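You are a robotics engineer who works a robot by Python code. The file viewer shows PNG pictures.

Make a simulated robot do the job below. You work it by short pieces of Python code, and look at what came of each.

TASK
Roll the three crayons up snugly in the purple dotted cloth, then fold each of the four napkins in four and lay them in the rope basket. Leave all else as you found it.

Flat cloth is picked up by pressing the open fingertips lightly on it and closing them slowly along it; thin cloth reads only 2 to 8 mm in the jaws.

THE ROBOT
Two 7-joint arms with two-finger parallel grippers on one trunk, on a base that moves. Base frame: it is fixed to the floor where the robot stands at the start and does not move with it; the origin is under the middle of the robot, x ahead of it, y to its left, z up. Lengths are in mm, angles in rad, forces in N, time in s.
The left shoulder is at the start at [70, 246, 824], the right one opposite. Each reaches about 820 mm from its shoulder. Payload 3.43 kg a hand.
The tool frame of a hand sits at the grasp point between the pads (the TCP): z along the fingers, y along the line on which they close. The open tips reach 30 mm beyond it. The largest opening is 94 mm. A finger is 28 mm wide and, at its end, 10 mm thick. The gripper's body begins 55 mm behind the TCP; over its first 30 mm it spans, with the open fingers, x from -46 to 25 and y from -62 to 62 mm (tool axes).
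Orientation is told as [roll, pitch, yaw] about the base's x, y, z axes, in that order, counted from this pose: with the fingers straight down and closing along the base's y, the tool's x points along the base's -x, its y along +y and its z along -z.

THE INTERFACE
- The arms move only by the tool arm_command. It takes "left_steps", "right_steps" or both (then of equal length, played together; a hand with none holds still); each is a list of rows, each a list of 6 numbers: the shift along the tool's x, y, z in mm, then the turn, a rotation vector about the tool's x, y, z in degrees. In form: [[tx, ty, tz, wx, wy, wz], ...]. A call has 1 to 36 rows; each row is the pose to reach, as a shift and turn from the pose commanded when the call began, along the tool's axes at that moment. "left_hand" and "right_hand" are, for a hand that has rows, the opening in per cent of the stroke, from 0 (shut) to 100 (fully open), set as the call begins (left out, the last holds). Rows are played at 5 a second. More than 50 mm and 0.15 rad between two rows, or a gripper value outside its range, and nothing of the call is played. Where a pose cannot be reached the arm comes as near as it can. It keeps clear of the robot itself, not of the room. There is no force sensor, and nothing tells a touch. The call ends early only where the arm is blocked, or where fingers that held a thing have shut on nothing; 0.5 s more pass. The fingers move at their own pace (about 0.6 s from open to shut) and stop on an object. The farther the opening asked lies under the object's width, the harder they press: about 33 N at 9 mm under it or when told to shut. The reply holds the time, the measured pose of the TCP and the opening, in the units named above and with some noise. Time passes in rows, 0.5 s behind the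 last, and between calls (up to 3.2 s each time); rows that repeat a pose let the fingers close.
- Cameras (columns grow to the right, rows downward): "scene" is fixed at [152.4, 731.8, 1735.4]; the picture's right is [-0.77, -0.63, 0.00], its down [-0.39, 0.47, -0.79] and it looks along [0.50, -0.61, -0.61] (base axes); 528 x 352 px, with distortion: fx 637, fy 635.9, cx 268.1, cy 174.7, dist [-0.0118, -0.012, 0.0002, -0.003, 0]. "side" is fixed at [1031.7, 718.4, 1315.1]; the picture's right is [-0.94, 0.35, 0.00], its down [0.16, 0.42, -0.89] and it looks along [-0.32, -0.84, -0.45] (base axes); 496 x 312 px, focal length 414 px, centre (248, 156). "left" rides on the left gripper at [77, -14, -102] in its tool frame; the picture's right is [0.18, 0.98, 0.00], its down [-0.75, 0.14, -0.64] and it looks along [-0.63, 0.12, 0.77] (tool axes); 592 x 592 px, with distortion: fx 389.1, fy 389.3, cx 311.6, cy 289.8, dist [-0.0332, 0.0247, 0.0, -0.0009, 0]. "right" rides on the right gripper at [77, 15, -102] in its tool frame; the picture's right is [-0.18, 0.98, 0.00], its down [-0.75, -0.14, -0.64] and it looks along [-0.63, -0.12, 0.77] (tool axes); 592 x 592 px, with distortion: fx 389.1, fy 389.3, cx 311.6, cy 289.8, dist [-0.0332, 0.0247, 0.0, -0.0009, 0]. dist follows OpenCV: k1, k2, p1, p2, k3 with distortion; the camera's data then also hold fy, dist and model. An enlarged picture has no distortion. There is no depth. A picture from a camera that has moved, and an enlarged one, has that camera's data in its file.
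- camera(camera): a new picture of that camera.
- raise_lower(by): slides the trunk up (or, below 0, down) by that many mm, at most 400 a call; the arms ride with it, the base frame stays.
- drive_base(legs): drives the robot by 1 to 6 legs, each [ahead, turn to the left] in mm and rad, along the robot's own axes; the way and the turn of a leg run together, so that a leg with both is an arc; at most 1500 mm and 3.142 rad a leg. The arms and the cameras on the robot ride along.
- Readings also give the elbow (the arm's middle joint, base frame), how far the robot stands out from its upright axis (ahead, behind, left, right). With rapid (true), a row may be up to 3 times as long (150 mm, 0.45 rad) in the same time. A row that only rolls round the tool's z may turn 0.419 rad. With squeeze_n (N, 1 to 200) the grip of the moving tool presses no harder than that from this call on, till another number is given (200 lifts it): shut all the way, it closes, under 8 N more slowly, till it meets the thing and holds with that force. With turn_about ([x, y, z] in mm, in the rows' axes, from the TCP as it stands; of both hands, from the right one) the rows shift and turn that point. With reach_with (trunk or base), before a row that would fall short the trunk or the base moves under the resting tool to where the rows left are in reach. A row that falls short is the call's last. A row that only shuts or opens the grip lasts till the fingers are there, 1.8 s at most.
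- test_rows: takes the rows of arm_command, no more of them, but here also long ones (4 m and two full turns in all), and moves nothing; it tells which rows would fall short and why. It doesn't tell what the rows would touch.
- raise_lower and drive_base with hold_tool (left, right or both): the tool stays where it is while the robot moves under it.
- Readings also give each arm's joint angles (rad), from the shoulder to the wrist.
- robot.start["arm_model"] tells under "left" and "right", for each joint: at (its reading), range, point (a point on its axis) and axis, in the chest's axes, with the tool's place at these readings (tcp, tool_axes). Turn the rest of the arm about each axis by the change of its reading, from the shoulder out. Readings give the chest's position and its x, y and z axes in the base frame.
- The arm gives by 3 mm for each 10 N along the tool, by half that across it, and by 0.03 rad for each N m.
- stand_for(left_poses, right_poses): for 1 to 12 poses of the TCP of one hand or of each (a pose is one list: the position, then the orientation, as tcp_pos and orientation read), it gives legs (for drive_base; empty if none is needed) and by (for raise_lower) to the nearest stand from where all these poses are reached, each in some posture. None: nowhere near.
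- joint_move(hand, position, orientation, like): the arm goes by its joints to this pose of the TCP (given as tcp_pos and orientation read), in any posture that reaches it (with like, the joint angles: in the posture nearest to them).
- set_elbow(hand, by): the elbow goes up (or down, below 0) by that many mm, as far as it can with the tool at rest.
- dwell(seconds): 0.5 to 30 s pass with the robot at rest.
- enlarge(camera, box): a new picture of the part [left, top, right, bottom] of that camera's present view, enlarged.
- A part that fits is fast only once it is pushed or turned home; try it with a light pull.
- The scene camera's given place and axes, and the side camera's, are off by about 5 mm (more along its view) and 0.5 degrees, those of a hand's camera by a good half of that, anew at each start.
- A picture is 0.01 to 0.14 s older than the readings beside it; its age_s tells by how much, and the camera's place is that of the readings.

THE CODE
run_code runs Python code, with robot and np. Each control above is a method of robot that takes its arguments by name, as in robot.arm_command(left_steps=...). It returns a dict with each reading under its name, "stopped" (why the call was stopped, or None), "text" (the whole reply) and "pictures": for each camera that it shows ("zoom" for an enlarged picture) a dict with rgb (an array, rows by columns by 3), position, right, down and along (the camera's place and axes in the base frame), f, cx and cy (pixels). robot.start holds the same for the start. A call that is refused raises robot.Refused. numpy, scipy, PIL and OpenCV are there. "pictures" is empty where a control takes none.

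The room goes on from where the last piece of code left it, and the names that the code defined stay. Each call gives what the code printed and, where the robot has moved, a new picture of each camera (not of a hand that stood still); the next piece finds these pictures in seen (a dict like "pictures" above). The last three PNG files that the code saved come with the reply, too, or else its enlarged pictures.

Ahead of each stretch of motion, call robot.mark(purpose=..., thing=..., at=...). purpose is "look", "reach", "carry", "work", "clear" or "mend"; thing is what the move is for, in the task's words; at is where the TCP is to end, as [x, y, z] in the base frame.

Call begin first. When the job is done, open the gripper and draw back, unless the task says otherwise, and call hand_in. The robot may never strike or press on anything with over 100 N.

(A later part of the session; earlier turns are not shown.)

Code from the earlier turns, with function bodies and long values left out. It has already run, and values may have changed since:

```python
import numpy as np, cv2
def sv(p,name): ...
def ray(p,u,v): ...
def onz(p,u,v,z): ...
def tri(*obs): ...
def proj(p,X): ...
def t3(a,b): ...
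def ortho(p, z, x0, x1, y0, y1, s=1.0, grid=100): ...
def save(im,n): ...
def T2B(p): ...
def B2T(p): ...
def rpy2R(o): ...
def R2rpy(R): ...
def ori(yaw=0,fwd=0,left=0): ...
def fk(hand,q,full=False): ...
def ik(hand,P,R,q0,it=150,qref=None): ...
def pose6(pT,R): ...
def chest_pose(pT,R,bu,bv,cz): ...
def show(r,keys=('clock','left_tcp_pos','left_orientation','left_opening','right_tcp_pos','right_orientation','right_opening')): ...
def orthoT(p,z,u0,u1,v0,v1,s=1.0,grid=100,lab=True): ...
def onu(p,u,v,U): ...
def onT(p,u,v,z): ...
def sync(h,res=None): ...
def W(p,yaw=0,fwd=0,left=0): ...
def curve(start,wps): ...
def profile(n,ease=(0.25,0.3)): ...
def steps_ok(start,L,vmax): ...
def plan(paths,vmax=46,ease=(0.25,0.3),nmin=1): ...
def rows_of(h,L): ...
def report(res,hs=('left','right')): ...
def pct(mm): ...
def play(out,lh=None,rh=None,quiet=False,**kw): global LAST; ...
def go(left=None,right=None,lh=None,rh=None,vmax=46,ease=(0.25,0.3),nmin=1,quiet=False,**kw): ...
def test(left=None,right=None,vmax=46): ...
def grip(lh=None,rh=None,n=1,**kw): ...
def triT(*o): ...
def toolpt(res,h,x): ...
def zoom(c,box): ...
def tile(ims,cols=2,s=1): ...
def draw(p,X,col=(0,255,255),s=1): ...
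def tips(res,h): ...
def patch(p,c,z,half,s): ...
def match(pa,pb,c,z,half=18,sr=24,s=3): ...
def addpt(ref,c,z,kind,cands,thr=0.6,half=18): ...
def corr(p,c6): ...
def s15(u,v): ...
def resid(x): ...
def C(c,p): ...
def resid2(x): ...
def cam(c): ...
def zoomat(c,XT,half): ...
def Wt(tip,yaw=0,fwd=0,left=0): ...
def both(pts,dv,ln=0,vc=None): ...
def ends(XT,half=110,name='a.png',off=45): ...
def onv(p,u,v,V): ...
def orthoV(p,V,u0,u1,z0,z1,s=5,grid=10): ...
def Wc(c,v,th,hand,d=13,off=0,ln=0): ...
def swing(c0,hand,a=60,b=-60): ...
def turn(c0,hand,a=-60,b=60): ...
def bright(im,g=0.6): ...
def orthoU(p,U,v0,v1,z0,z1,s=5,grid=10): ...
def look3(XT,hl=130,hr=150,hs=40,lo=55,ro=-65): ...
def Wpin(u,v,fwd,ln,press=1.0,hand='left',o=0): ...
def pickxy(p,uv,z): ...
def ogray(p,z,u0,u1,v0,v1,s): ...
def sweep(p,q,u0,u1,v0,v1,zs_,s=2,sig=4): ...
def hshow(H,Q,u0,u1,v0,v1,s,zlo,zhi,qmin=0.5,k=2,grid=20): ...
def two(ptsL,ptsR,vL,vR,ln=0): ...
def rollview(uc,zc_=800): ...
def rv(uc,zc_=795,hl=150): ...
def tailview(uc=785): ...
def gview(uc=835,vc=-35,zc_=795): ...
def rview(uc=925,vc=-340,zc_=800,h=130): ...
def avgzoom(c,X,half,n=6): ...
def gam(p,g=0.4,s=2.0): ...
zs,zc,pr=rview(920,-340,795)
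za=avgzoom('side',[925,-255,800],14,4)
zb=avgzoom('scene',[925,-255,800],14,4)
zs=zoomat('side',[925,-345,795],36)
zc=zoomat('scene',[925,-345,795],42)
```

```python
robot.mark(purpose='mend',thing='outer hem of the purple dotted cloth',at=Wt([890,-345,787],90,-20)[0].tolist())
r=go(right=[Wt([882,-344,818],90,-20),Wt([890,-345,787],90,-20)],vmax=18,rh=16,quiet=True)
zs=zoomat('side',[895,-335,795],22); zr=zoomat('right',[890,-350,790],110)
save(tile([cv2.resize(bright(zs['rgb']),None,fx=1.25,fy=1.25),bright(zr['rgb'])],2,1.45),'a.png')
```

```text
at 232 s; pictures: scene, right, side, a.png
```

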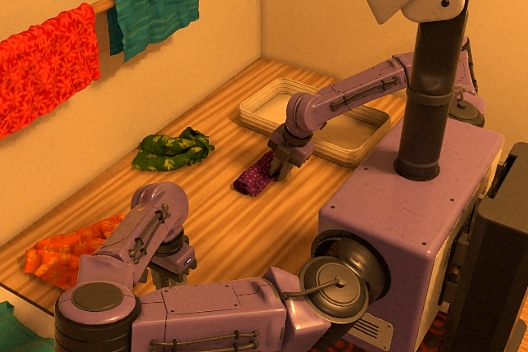

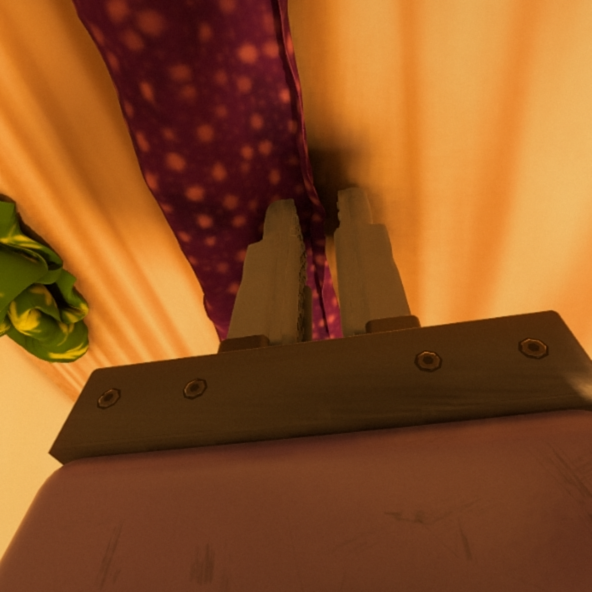

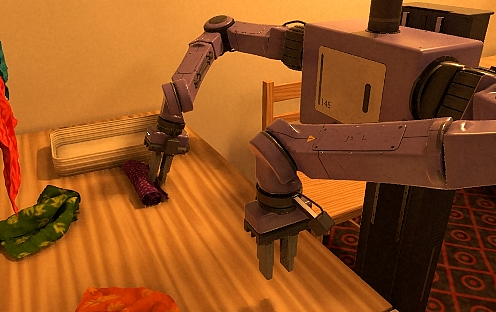

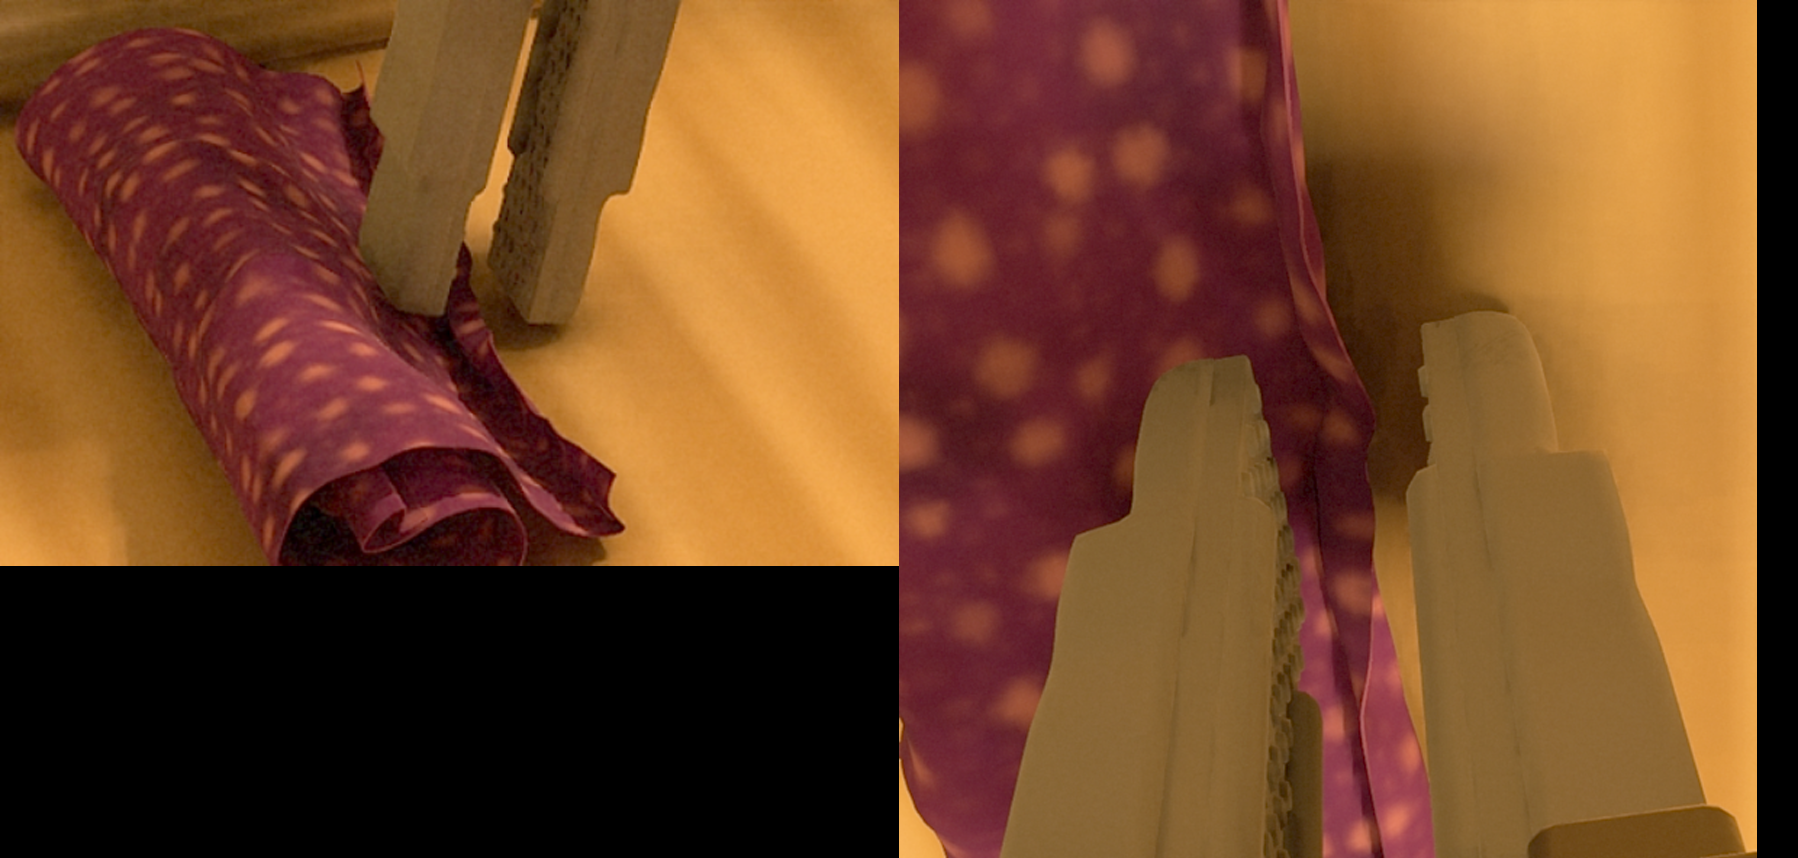

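```python
r=grip(rh=0,squeeze_n=12)
_=test(right=[Wt([888,-345,815],90,-20),Wt([903,-345,852],90,-18),Wt([945,-345,876],90,-12),Wt([995,-345,860],90,-8),Wt([1032,-345,818],90,-5),Wt([1044,-345,787],90,-5)],vmax=25)
r=go(right=[Wt([888,-345,815],90,-20),Wt([903,-345,852],90,-18),Wt([945,-345,876],90,-12),Wt([985,-345,868],90,-9)],vmax=24)
zs,zc,pr=rview(945,-340,815)
```

```text
right T [ 880.5 -345.1  815.1] err [ 0.8 -0.1 -0.1] rot [ 0.1  0.3 -0. ] open 1.5 q [ 1.73  1.31  1.11  2.18 -1.66 -1.28 -0.22] elb [ 590. -574. 1090.]
t 233.6 chest z 1086.6
15 rows: every row is in reach
right T [ 980.5 -344.6  897.6] err [ 0.2  0.4 -0. ] rot [-0.2 -0.2 -0. ] open 1.5 q [ 1.82  0.97  1.25  1.67 -1.08 -1.57 -0.42] elb [ 671. -525. 1125.]
t 236.2 chest z 1088.1
at 237 s; pictures: scene, right, side, a.png, b.png
```

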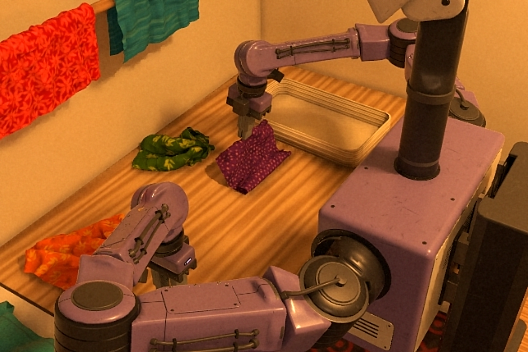

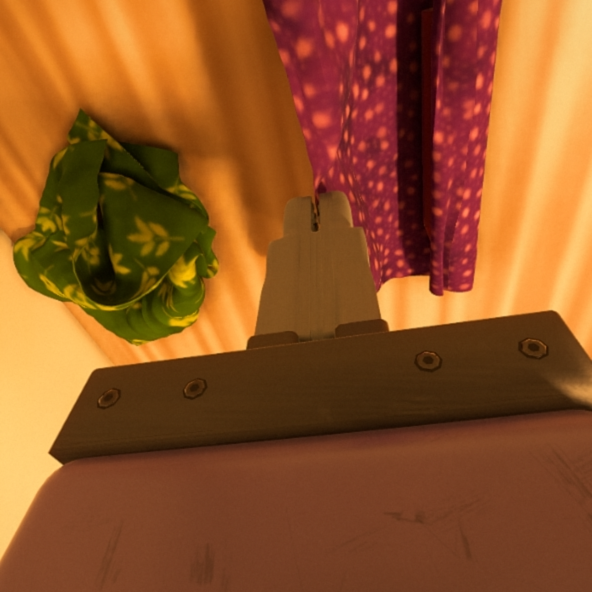

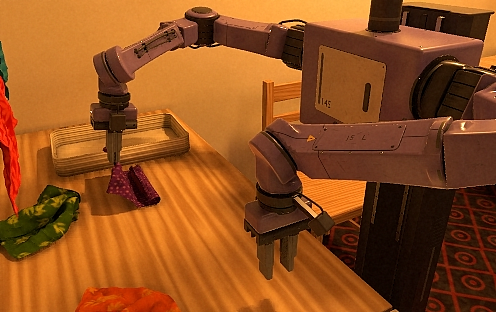

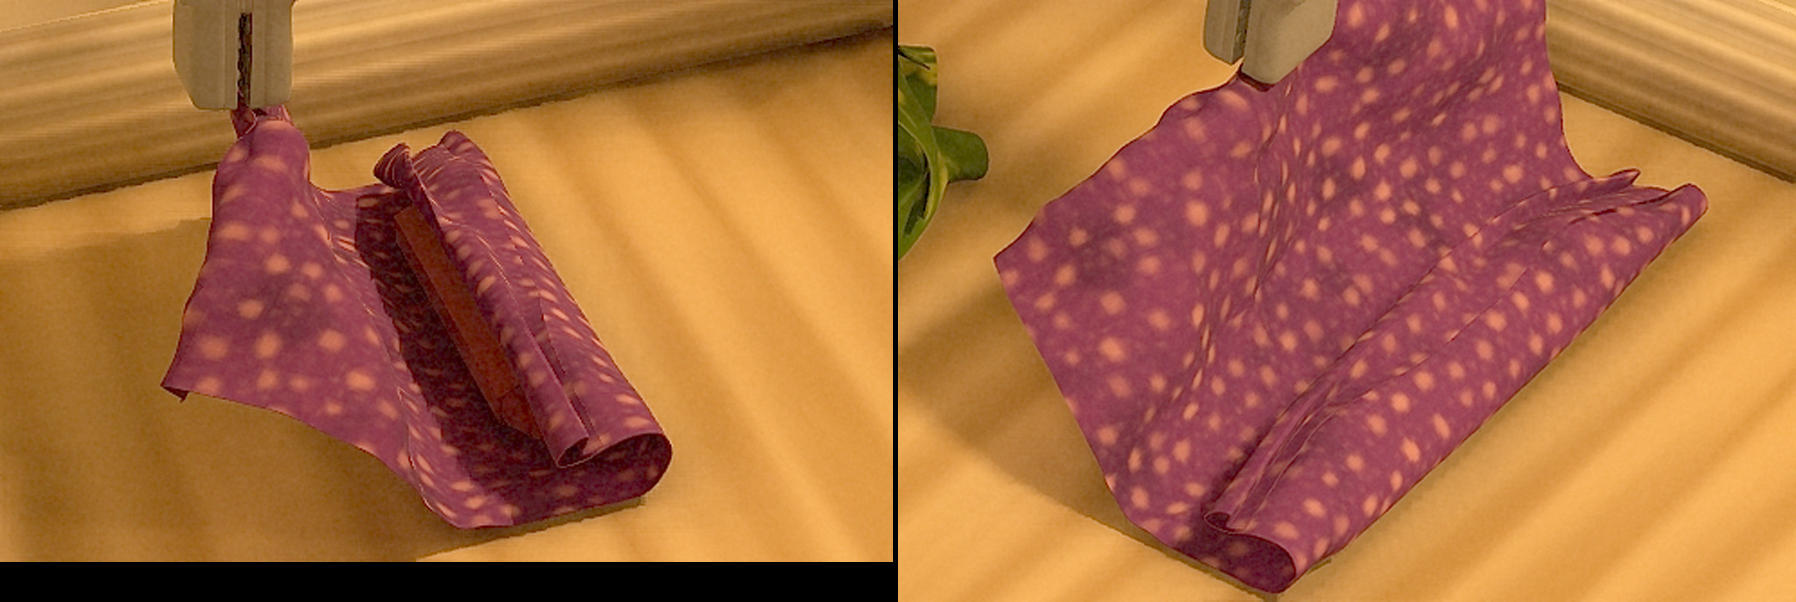

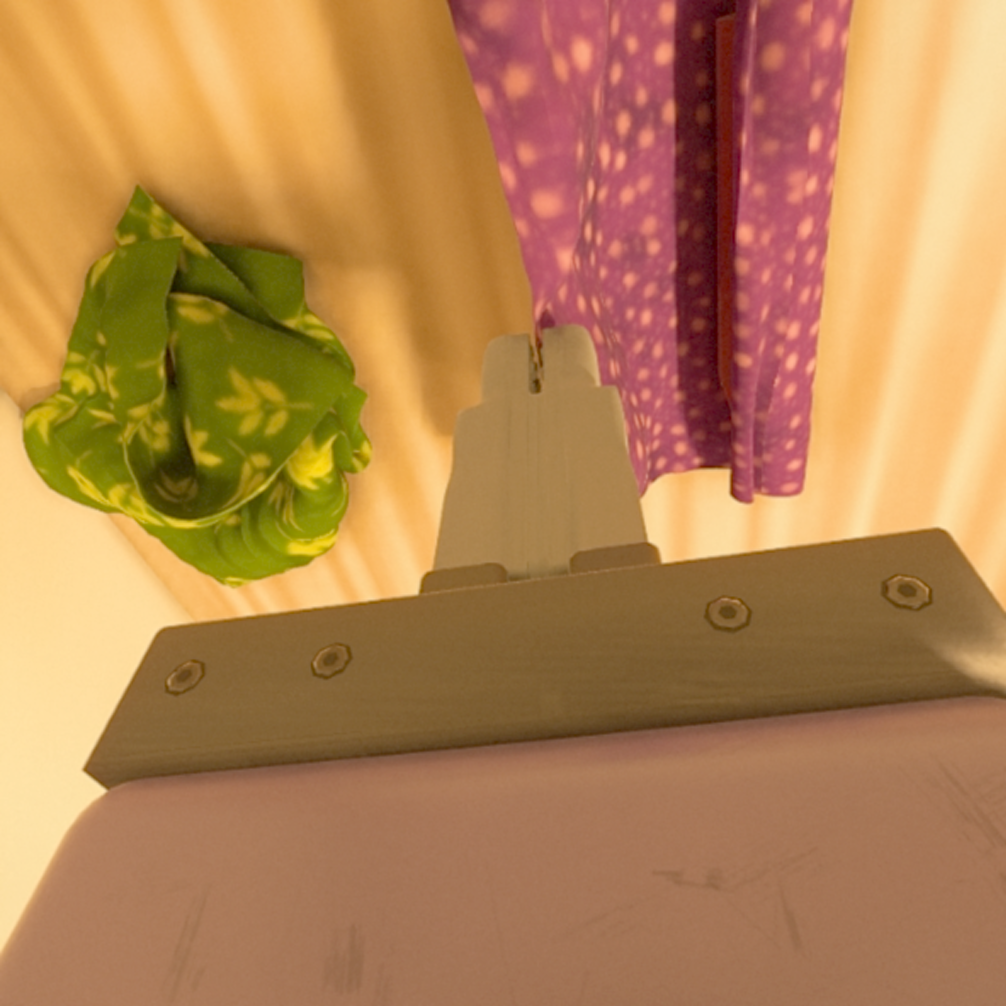

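```python
za=avgzoom('side',[925,-325,795],24,3); zb=avgzoom('scene',[925,-335,795],36,3); zr=avgzoom('right',[925,-335,795],200,2)
print(B2T(zr['position']))
save(tile([gam(za,0.5,2.2)],1),'a.png')
save(tile([bright(orthoT(p_,z_,885,975,-460,-230,3.9,10),0.5) for z_ in (790,803) for p_ in (za,zb,zr)],2),'b.png')
```

```text
[ 950.5125973  -425.7285364  1003.36003164]
at 237 s; pictures: a.png, b.png
```

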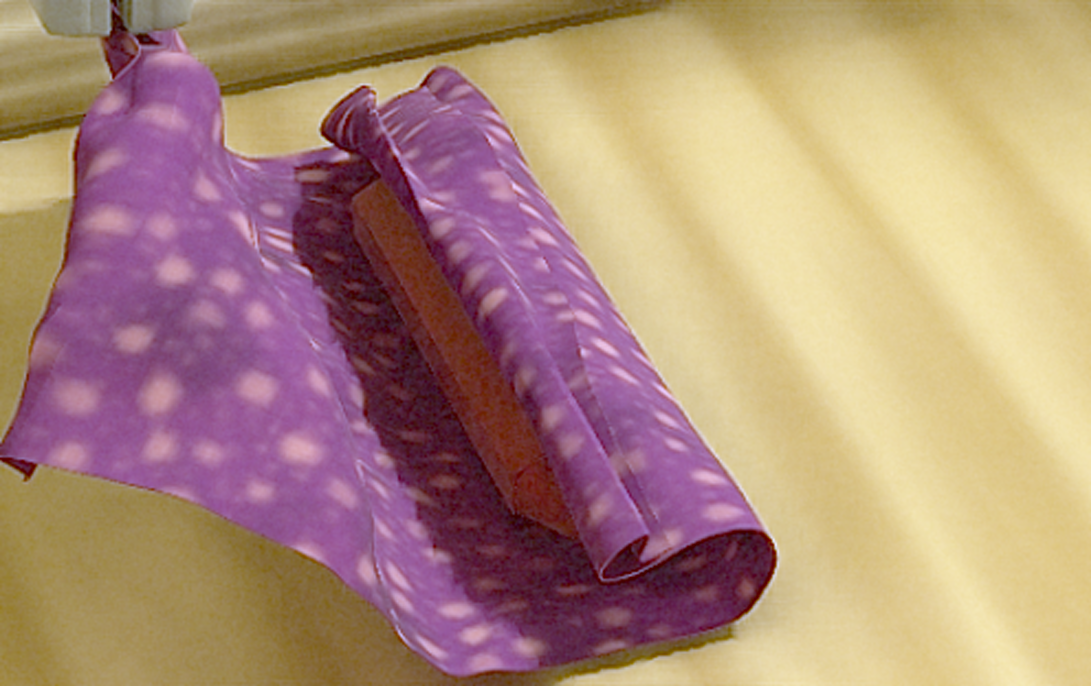

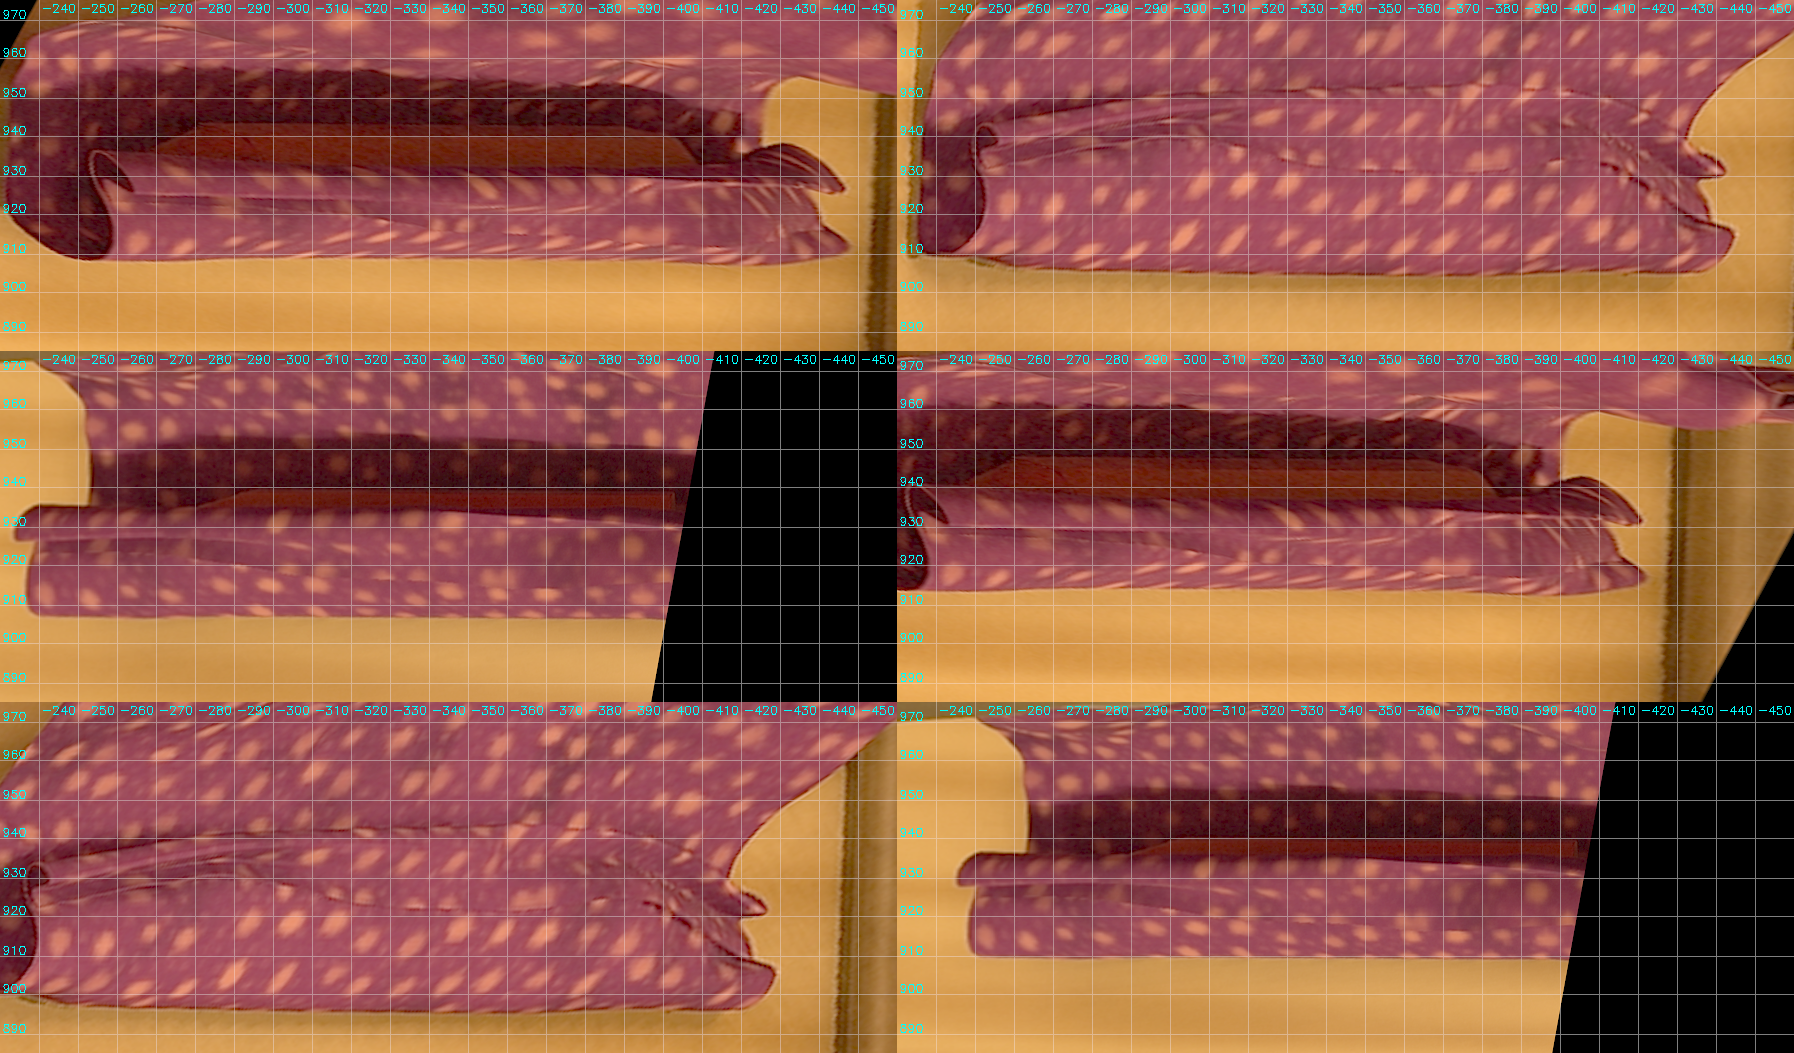

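```python
r=go(right=[Wt([1023,-345,846],90,-7),Wt([1044,-345,812],90,-5),Wt([1051,-345,787],90,-5)],vmax=22)
r=grip(rh=16)
robot.mark(purpose='mend',thing='inner hem of the purple dotted cloth',at=Wt([950,-343,835],90,20)[0].tolist())
r=go(right=[Wt([1048,-345,812],90,-4),Wt([1005,-344,842],90,5),Wt([955,-343,838],90,20)],vmax=32,rh=22)
za=avgzoom('side',[965,-325,795],30,2); zb=avgzoom('scene',[965,-335,795],42,2); zr=cam('right')
save(tile([gam(za,0.5,1.8),gam(zb,0.5,1.7)],2),'a.png')
save(tile([bright(orthoT(p_,z_,885,1075,-460,-230,2.6,10),0.5) for z_ in (781,810) for p_ in (za,zb,zr)],3),'b.png')
```

```text
right T [1049.  -344.9  817.1] err [0.6 0.1 0.2] rot [0.1 0.2 0.1] open 1.5 q [ 1.61  0.69  1.25  1.18 -1.04 -1.46 -0.68] elb [ 729. -464. 1088.]
t 239.1 chest z 1087.6
right T [1049.  -344.9  816.9] err [0.6 0.1 0. ] rot [0.1 0.1 0. ] open 15.6 q [ 1.61  0.69  1.25  1.18 -1.04 -1.46 -0.68] elb [ 729. -464. 1088.]
t 239.7 chest z 1087.6
right T [ 966.  -342.6  866.4] err [0.7 0.4 0.2] rot [-0.  -0.1 -0. ] open 21.7 q [ 1.73  0.7   1.18  1.22 -0.52 -2.04 -0.42] elb [ 726. -467. 1113.]
t 241.4 chest z 1087.0
at 241 s; pictures: scene, right, side, a.png, b.png
```

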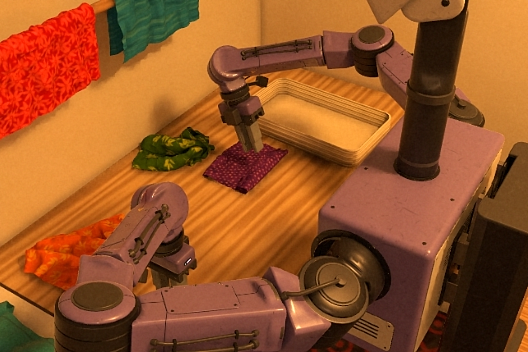

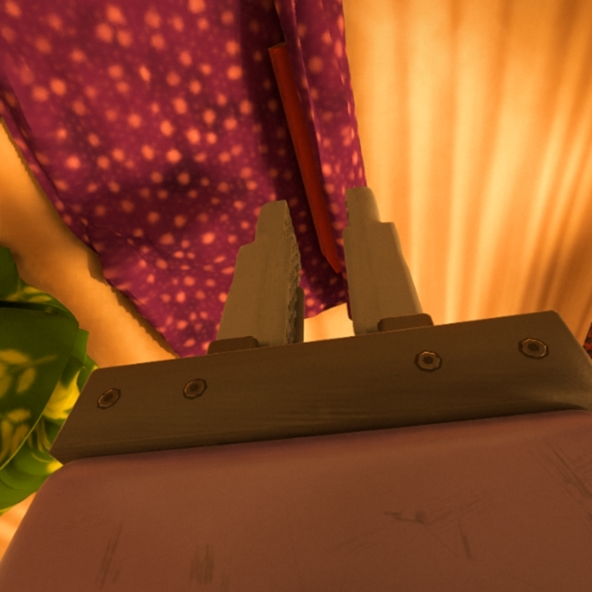

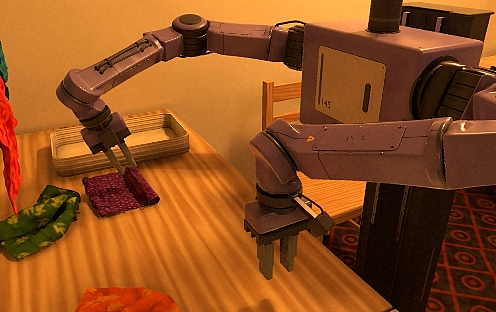

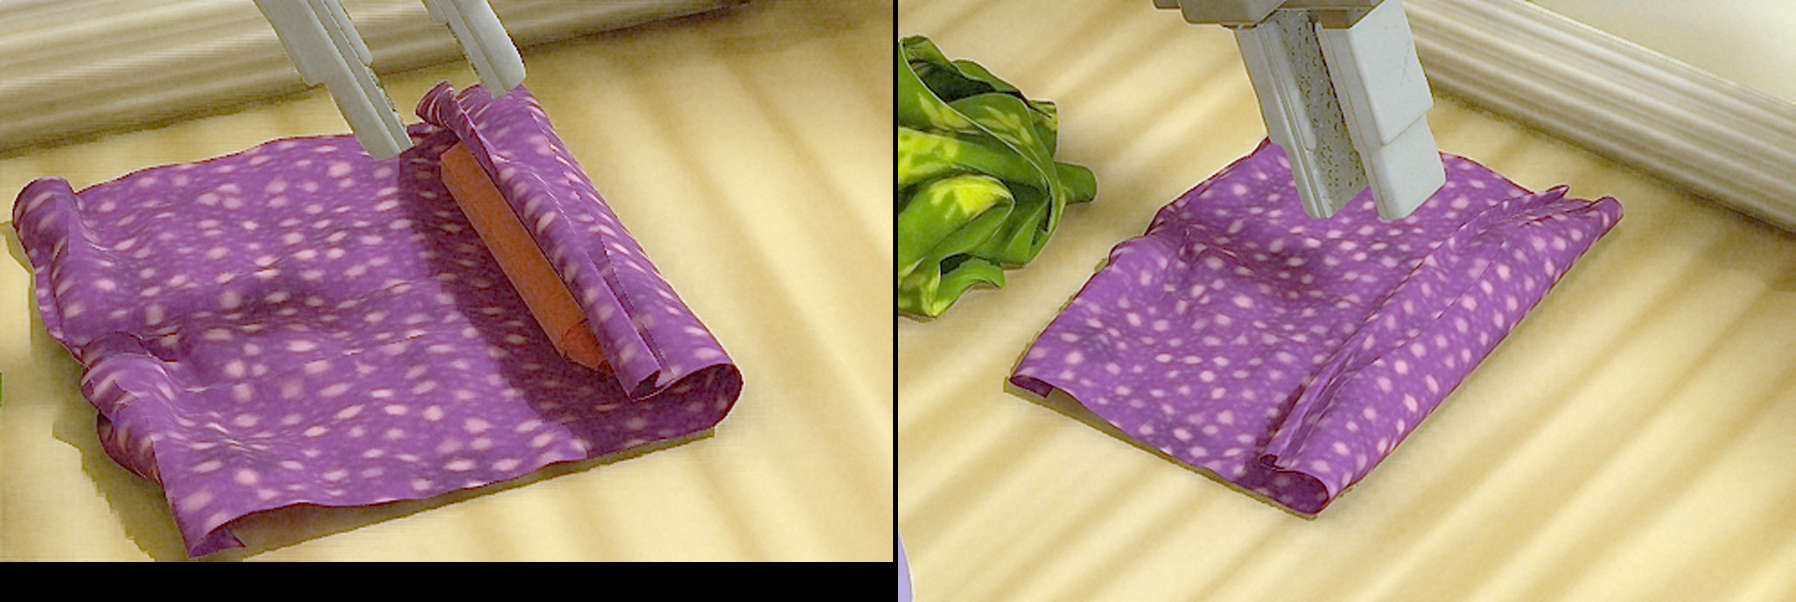

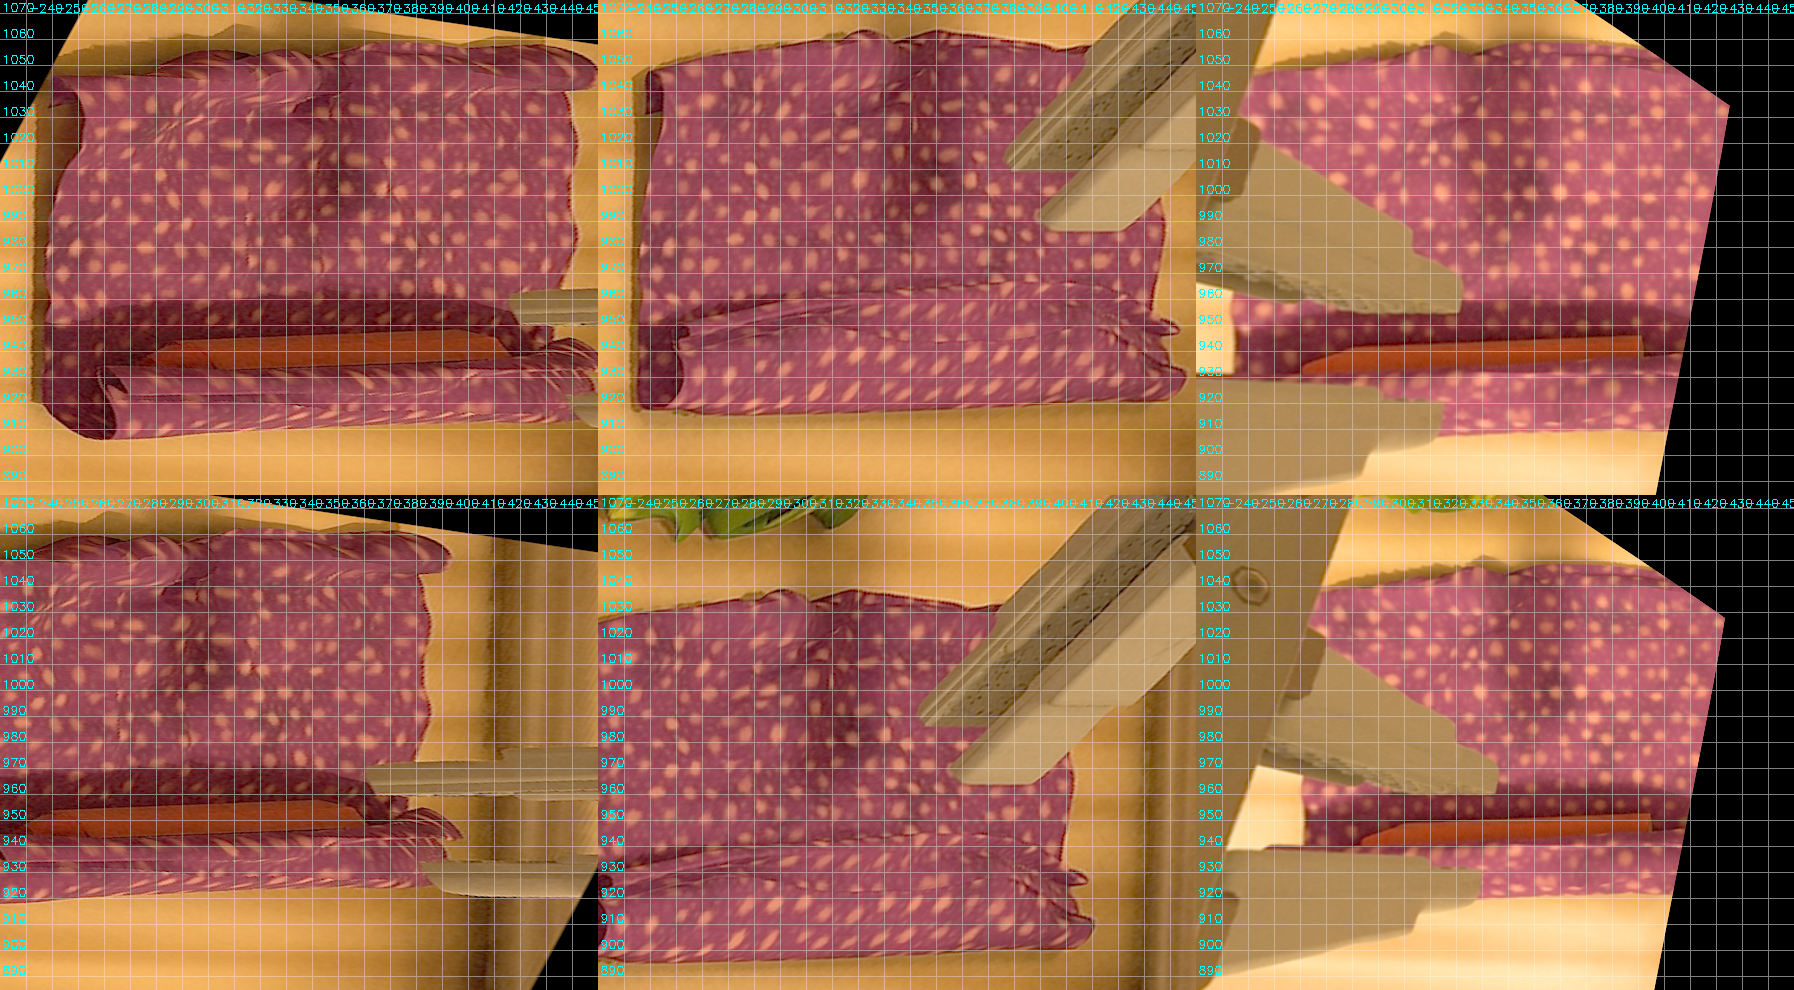

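```python
def sil(p,uv_list,V):
    return [onv(p,u,v,V) for u,v in uv_list]
zr=avgzoom('right',[935,-350,805],120,2); print(B2T(zr['position']))
za=avgzoom('side',[935,-335,803],16,3); zb=avgzoom('scene',[935,-340,803],18,3)
save(tile([bright(orthoT(p_,z_,905,960,-390,-300,6.5,10),0.5) for z_ in (800,812) for p_ in (za,zb,zr)],3),'b.png')
_=test(right=[Wt([945,-343,820],90,36),Wt([935,-343,807],90,38)])
_=test(right=[Wt([935,-343,807],90,30),Wt([965,-343,810],90,30),Wt([975,-343,787],90,30)])
```

```text
[ 990.27845245 -423.23416317  973.83125159]
3 rows: every row is in reach
3 rows: every row is in reach
at 241 s; pictures: scene, side, b.png
```

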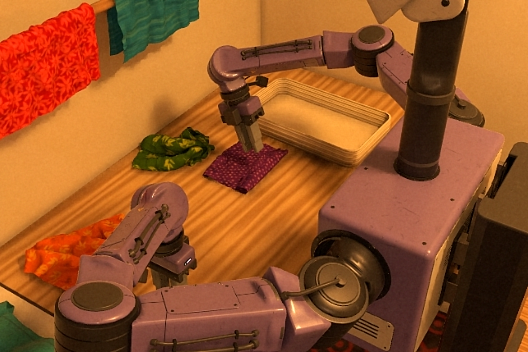

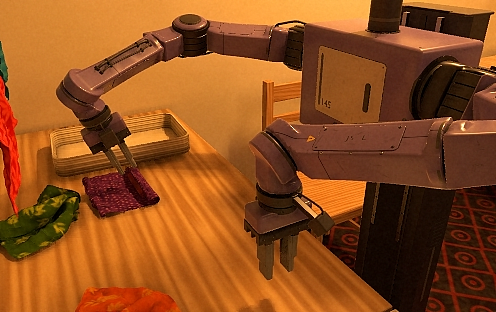

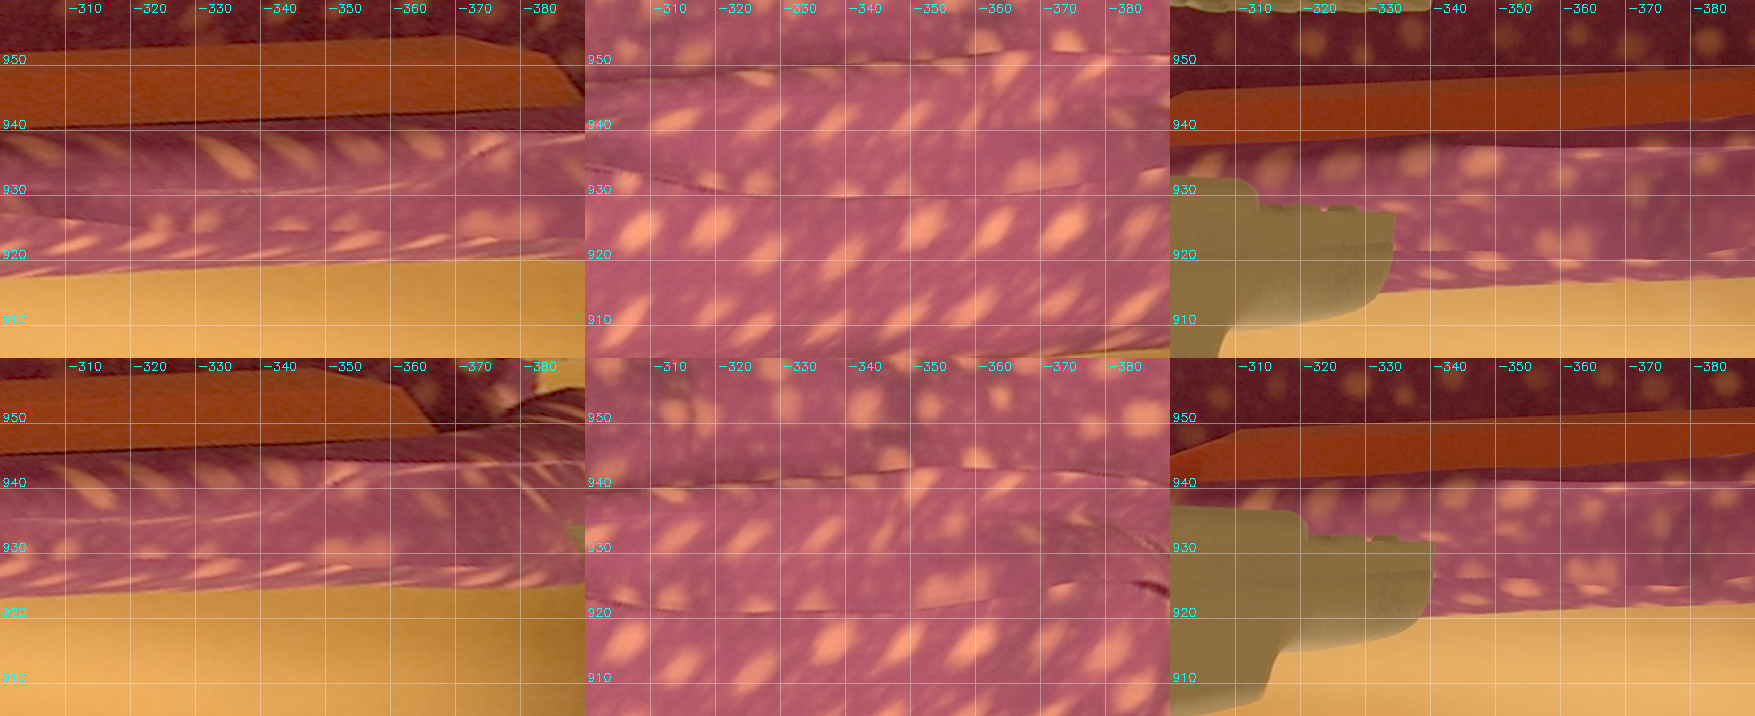

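```python
robot.mark(purpose='mend',thing='inner hem of the purple dotted cloth',at=Wt([937.6,-343,806.5],92,38)[0].tolist())
r=go(right=[Wt([948,-343,820],92,35),Wt([937.8,-343,806.7],92,38)],vmax=14,rh=19,quiet=True)
r=grip(rh=0,squeeze_n=10)
za=avgzoom('side',[940,-320,800],22,2); zr=zoomat('right',[940,-350,800],140)
save(tile([gam(za,0.5,1.9),cv2.resize(bright(zr['rgb']),None,fx=1.3,fy=1.3)],2),'a.png')
```

```text
right T [ 956.6 -342.8  830. ] err [ 0.3  0.2 -0.3] rot [-0.   0.1  0.2] open 1.9 q [ 1.6   0.46  1.06  0.81 -0.11 -2.4  -0.42] elb [ 759. -405. 1080.]
t 244.7 chest z 1087.1
at 245 s; pictures: scene, right, side, a.png
```

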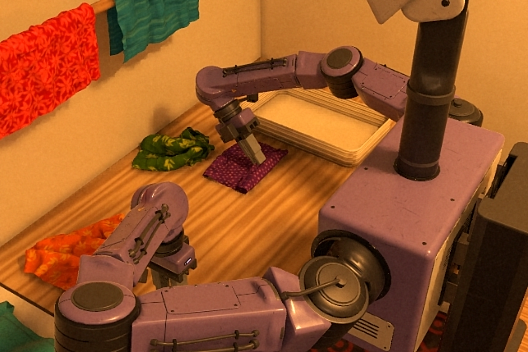

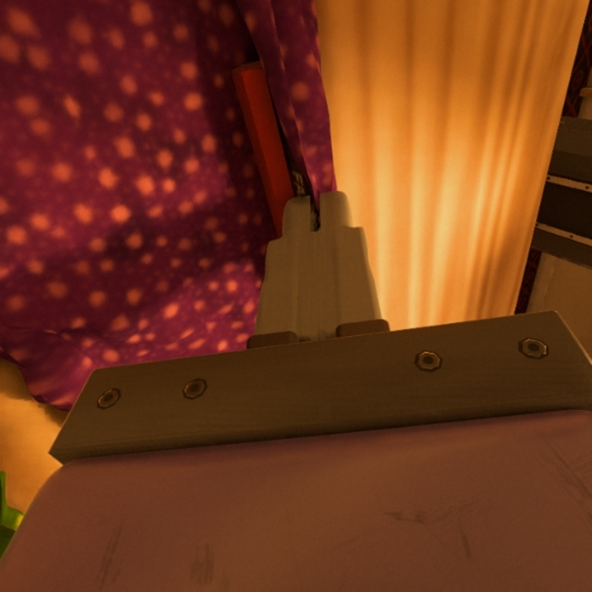

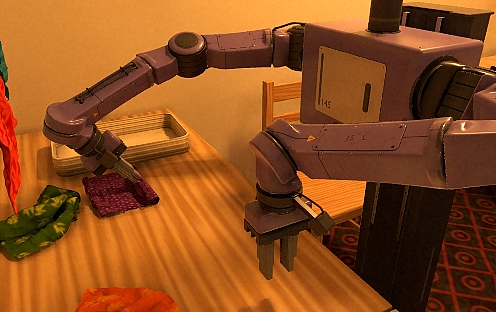

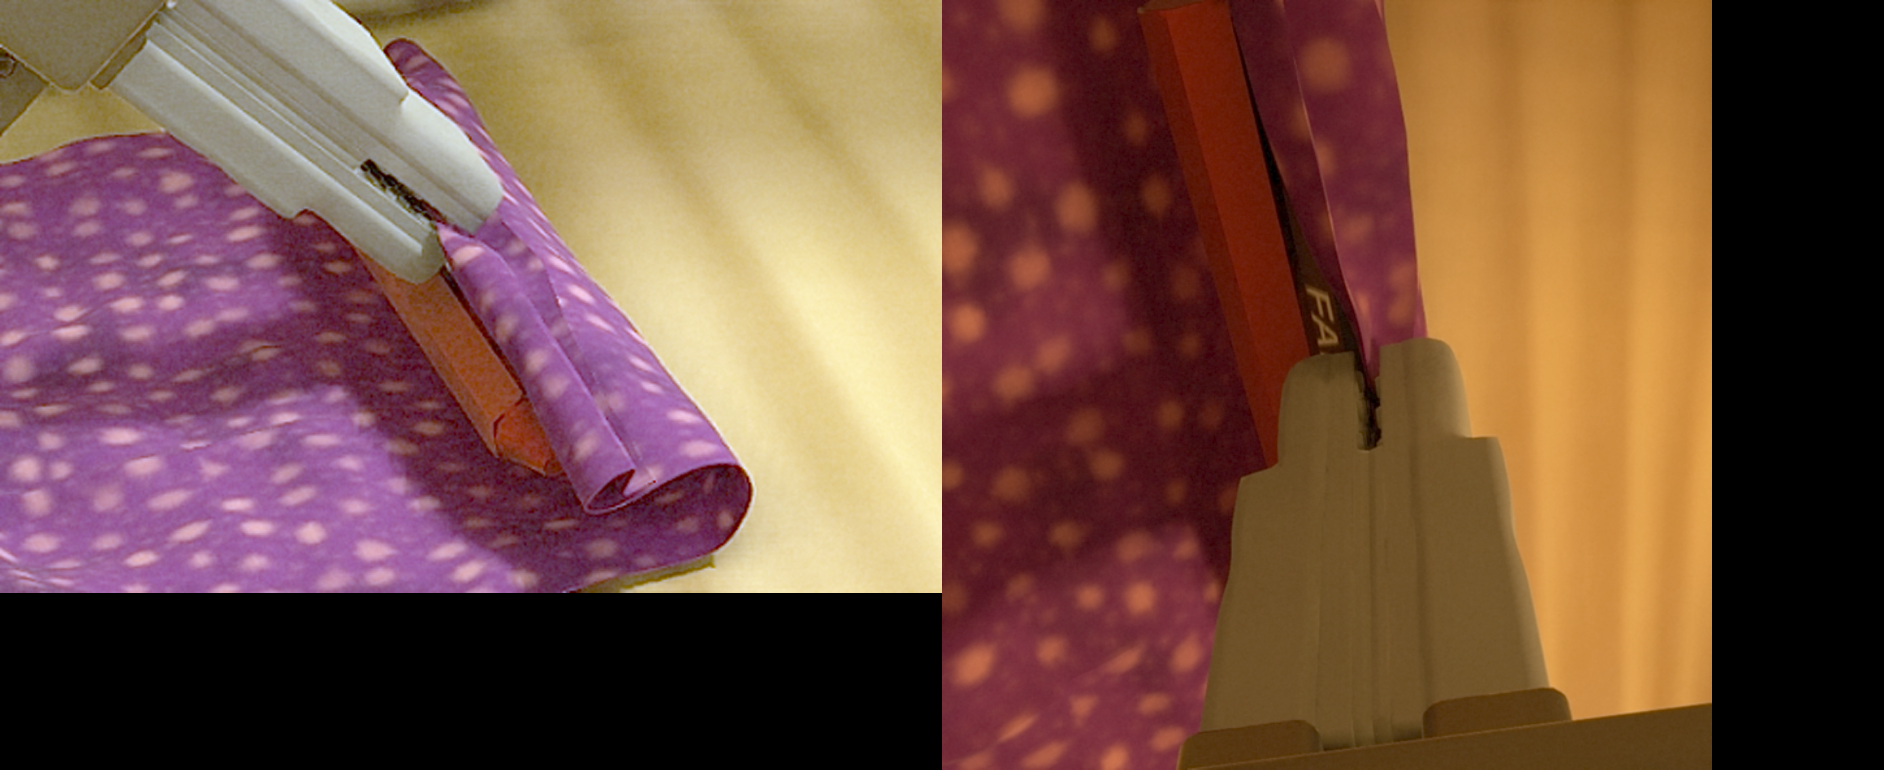

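```python
robot.mark(purpose='work',thing='inner flap of the purple dotted cloth round the crayons',at=Wt([975,-343,790],92,28)[0].tolist())
r=go(right=[Wt([947,-343,813],92,35),Wt([957,-343,814],92,32)],vmax=7,squeeze_n=15)
def cview(uc=945,z_=790):
    za=avgzoom('side',[uc,-315,797],24,2); zr=cam('right'); zb=zoomat('scene',[uc,-335,795],36)
    save(tile([gam(za,0.5,1.9),cv2.resize(bright(zr['rgb'],0.55),None,fx=1.4,fy=1.4)],2),'a.png')
    save(tile([bright(orthoT(p_,z_,895,1075,-460,-230,2.6,10),0.5) for p_ in (za,zb,zr)],3),'b.png')
    return za,zb,zr
za,zb,zr=cview()
```

```text
right T [ 973.2 -343.   839.3] err [ 0.3  0.  -0.1] rot [-0.1  0.3  0.2] open 1.9 q [ 1.62  0.48  1.09  0.84 -0.23 -2.29 -0.48] elb [ 758. -410. 1088.]
t 246.0 chest z 1087.1
at 246 s; pictures: scene, right, side, a.png, b.png
```

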